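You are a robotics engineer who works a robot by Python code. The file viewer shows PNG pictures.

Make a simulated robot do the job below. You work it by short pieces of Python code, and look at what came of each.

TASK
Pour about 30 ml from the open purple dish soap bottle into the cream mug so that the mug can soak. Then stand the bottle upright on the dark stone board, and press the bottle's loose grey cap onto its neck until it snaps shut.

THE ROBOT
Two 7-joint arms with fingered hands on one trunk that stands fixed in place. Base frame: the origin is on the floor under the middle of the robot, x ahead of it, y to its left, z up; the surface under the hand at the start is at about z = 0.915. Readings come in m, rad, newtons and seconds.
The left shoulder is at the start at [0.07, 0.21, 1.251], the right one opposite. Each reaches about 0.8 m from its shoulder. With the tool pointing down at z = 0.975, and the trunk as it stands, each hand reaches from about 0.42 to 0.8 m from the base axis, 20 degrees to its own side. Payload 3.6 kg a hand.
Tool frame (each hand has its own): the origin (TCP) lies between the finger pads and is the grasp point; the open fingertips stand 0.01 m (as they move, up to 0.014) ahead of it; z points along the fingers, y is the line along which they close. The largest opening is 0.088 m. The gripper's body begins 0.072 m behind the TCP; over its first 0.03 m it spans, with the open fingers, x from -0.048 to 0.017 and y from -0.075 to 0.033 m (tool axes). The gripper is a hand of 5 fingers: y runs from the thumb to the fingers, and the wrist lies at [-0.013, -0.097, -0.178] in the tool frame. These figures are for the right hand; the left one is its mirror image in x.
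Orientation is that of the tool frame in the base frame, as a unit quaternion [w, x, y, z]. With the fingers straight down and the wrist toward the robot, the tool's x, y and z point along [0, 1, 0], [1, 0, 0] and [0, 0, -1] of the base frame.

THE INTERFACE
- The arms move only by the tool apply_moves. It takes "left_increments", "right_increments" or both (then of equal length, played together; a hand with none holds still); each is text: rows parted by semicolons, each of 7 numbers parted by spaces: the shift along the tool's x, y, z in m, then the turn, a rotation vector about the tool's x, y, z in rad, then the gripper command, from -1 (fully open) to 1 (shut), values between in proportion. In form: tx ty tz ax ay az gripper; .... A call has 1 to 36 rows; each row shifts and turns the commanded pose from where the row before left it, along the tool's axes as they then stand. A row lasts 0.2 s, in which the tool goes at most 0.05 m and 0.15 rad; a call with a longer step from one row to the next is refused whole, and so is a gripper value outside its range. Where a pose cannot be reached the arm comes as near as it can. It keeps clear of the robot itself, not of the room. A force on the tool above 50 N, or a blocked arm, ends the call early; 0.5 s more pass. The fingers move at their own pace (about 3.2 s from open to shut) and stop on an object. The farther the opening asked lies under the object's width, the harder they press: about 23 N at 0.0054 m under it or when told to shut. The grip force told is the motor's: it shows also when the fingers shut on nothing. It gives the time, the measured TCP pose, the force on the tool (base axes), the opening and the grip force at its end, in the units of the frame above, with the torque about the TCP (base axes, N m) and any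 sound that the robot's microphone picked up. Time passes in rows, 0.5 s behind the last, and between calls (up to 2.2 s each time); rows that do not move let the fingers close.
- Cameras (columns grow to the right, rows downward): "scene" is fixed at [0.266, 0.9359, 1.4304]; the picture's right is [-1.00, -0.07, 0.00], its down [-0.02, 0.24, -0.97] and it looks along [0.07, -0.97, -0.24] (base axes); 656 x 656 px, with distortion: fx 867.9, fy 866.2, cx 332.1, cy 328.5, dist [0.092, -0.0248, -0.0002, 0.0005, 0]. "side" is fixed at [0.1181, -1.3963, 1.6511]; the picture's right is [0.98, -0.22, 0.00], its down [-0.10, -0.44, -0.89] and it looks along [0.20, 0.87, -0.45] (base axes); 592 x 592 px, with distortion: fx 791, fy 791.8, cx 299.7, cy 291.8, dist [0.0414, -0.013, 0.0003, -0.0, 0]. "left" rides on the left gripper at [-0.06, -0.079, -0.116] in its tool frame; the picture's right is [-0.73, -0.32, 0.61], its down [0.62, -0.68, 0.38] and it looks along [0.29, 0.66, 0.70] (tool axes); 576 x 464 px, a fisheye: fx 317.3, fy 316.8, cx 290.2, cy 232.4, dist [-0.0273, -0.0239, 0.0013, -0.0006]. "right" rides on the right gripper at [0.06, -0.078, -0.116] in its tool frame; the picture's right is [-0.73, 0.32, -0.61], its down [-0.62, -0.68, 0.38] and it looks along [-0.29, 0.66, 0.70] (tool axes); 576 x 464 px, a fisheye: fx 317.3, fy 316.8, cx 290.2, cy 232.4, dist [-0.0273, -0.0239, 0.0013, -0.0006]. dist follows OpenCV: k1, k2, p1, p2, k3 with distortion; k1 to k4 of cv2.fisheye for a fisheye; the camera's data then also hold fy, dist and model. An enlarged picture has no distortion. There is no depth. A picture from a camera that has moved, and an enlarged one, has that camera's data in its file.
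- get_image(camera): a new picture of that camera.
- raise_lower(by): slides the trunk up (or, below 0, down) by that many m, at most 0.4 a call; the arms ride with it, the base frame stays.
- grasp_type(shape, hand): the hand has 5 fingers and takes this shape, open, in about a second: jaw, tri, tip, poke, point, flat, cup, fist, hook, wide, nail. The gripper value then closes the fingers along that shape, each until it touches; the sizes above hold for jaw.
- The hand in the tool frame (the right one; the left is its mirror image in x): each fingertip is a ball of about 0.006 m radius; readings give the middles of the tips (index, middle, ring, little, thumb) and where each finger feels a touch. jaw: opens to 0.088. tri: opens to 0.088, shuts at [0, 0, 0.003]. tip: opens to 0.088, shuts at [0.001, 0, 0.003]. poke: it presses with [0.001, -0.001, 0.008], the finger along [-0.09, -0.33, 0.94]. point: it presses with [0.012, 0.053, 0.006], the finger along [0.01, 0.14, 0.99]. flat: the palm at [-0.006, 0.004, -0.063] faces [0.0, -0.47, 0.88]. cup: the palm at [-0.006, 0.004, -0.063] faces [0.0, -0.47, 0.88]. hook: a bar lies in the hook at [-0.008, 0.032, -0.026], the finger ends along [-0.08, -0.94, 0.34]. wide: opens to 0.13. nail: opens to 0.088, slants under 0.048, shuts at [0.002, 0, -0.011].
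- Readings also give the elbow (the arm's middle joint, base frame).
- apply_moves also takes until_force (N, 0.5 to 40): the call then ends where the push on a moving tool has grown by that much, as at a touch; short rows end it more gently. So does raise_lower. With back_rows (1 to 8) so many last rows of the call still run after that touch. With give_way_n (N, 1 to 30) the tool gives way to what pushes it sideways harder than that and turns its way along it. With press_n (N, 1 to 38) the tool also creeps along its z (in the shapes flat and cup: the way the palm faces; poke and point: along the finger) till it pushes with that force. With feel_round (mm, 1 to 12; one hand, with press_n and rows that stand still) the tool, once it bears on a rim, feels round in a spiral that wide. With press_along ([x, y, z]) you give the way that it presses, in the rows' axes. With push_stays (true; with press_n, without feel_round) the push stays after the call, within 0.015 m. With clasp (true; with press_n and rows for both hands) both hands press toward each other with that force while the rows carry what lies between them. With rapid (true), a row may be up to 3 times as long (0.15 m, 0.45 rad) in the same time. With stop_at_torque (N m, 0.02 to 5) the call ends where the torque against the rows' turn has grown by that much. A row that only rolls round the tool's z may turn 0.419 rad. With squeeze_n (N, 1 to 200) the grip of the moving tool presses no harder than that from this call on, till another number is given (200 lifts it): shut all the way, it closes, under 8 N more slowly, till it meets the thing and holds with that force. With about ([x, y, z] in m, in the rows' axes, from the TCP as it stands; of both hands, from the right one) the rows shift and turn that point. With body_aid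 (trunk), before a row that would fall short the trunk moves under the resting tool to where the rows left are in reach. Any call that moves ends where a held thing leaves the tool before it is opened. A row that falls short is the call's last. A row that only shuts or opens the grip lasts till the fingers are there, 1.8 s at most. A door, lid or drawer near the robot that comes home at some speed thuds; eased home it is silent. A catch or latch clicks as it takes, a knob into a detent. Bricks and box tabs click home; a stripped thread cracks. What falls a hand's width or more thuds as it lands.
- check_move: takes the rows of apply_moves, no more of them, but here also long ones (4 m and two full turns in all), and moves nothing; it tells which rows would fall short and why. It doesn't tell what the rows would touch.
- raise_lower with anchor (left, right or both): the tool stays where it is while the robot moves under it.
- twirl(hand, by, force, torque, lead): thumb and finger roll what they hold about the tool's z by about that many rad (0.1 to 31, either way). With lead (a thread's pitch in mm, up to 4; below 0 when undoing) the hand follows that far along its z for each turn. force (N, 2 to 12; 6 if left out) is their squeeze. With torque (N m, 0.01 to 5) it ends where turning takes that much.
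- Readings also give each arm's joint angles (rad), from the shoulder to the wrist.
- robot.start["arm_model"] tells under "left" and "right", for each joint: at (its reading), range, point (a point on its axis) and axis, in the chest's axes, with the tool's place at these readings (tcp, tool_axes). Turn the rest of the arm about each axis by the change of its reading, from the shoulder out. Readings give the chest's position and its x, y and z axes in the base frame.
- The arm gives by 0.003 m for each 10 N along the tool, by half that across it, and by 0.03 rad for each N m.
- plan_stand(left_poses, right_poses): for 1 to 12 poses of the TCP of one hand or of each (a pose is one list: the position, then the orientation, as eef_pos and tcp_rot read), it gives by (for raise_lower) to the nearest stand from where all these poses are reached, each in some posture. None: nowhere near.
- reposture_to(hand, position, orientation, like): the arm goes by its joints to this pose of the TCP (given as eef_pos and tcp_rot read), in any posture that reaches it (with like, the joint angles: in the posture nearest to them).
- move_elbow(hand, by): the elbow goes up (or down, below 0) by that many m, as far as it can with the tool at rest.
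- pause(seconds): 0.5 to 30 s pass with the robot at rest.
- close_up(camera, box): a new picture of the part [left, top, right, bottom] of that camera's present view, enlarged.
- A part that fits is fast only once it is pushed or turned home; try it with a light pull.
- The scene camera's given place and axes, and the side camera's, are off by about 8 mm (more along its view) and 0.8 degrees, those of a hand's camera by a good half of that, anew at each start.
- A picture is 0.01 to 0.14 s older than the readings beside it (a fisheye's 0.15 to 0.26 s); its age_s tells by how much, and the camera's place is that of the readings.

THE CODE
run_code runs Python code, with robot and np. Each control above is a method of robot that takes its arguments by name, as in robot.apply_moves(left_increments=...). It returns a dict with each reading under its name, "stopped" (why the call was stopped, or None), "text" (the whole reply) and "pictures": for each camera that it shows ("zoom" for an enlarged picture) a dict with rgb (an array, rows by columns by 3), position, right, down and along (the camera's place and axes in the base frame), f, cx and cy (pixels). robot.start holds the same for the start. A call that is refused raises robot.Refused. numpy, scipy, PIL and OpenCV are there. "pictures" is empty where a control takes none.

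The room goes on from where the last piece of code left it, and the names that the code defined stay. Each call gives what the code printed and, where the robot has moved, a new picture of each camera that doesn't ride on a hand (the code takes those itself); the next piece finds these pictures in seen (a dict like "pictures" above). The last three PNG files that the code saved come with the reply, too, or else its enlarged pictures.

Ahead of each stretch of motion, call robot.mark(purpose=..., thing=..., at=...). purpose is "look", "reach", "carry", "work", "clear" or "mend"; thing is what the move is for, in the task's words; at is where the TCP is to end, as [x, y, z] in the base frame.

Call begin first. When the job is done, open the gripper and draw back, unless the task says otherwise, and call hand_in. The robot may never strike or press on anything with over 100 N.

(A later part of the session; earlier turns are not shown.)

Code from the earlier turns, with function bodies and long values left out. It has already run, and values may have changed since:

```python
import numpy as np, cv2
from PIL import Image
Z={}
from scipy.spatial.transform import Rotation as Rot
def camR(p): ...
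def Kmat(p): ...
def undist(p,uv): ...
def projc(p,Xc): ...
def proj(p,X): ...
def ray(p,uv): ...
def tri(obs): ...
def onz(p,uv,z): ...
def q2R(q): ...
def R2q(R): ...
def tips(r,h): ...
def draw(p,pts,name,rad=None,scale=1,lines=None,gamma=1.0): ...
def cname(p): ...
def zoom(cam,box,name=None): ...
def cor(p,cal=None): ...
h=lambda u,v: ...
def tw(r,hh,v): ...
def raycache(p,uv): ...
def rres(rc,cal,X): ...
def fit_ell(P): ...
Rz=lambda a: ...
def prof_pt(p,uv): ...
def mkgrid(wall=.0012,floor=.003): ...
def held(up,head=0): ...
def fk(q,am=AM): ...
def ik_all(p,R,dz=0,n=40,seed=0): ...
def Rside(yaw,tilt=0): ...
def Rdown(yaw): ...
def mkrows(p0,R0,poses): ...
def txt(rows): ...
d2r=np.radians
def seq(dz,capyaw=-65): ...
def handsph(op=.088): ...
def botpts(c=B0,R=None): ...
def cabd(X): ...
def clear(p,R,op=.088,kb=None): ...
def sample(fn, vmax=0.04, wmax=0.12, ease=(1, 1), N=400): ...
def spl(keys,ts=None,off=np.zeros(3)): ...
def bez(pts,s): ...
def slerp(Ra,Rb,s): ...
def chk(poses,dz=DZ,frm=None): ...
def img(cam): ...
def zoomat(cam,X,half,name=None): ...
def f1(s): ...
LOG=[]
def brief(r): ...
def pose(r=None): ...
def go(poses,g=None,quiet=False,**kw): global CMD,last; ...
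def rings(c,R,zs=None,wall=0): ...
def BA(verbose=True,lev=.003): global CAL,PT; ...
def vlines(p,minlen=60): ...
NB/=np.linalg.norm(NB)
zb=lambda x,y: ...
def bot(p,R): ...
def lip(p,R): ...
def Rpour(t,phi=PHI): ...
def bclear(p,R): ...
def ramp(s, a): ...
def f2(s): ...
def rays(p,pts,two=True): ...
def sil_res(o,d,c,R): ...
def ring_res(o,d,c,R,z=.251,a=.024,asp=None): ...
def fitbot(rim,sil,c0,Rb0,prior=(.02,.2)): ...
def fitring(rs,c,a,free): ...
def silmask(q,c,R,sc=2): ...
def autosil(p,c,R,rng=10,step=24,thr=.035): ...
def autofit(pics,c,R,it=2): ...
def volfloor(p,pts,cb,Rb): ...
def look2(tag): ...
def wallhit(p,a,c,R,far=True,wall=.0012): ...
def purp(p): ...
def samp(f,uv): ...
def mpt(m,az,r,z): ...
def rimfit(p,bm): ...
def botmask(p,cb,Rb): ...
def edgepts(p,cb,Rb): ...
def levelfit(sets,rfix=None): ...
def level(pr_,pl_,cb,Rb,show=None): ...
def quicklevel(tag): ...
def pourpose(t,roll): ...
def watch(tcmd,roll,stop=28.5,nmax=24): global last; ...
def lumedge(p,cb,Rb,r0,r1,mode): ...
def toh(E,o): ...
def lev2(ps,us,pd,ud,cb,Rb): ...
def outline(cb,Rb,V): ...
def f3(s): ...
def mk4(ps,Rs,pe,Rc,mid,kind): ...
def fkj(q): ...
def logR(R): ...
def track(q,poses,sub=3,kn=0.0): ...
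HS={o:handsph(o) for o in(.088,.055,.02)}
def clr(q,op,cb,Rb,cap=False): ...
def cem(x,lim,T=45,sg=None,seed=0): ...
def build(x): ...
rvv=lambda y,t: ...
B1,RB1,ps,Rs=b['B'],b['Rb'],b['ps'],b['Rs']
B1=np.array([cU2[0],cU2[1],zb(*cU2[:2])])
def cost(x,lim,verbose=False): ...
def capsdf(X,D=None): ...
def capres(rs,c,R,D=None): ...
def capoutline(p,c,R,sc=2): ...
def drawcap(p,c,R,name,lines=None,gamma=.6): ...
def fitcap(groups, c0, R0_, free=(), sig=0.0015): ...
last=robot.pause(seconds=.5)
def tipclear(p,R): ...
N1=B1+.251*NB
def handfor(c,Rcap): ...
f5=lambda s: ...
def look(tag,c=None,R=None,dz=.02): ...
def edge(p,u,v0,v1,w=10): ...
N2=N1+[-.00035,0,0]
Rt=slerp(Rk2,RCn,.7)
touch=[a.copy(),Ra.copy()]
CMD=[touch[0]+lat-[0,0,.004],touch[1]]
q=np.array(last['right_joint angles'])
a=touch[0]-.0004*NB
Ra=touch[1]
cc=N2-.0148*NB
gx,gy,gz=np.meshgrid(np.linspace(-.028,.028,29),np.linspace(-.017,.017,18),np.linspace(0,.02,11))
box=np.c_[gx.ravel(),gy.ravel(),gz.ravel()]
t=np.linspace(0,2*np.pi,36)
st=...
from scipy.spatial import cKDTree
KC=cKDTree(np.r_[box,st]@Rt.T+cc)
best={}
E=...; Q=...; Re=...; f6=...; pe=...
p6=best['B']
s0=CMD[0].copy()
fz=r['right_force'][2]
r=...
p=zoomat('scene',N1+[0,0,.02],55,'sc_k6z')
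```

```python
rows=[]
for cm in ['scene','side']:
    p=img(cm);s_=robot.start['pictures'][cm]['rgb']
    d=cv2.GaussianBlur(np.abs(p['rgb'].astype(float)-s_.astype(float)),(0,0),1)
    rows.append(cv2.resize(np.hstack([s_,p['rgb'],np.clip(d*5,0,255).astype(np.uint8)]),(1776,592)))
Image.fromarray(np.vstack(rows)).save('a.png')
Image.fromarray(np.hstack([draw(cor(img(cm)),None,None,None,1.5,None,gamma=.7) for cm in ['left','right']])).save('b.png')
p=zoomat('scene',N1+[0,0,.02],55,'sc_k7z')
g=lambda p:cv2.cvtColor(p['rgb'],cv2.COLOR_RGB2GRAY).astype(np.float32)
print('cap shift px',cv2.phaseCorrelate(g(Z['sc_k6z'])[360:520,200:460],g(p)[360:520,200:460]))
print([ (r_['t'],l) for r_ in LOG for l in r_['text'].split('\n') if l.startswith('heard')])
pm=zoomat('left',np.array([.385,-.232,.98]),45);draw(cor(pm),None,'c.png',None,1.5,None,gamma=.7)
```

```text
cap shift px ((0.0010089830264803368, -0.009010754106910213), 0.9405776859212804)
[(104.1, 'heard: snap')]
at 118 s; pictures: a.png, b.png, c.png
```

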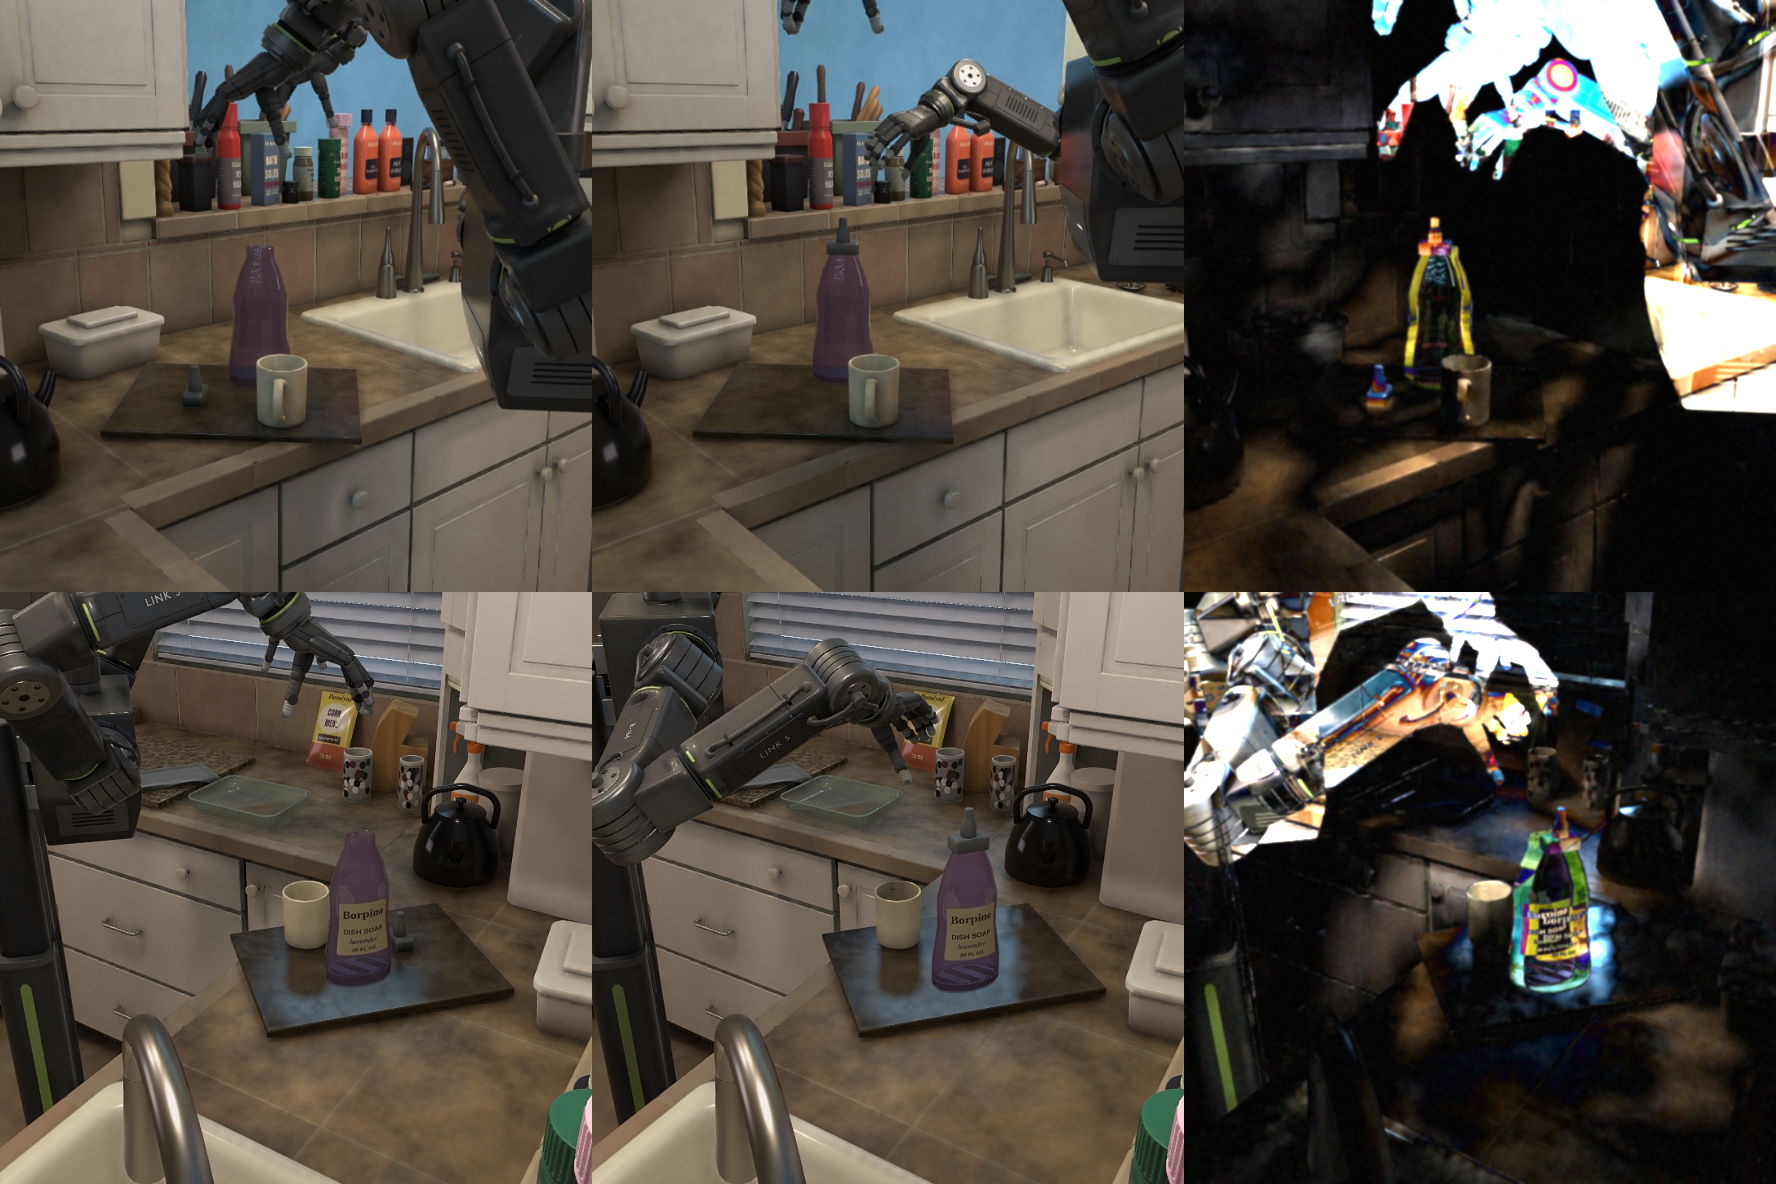

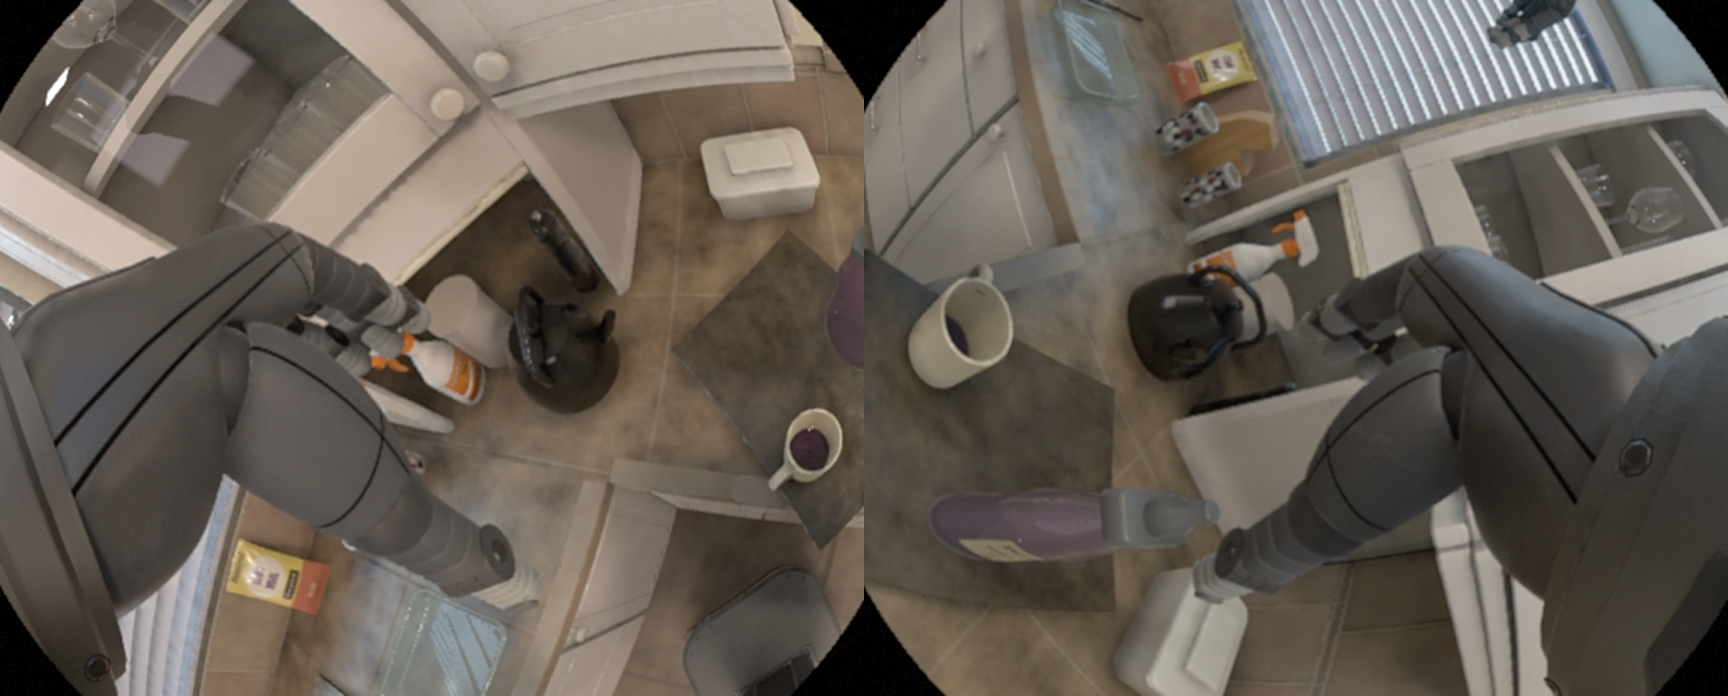

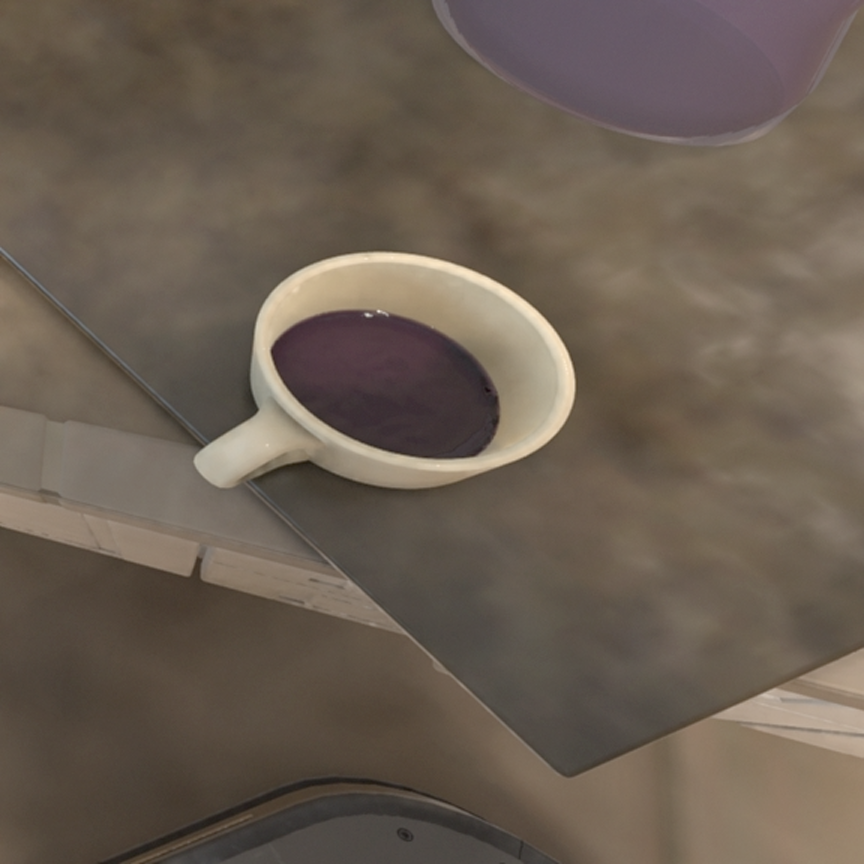

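Request:
hand_in()

```text
Handed in.
```

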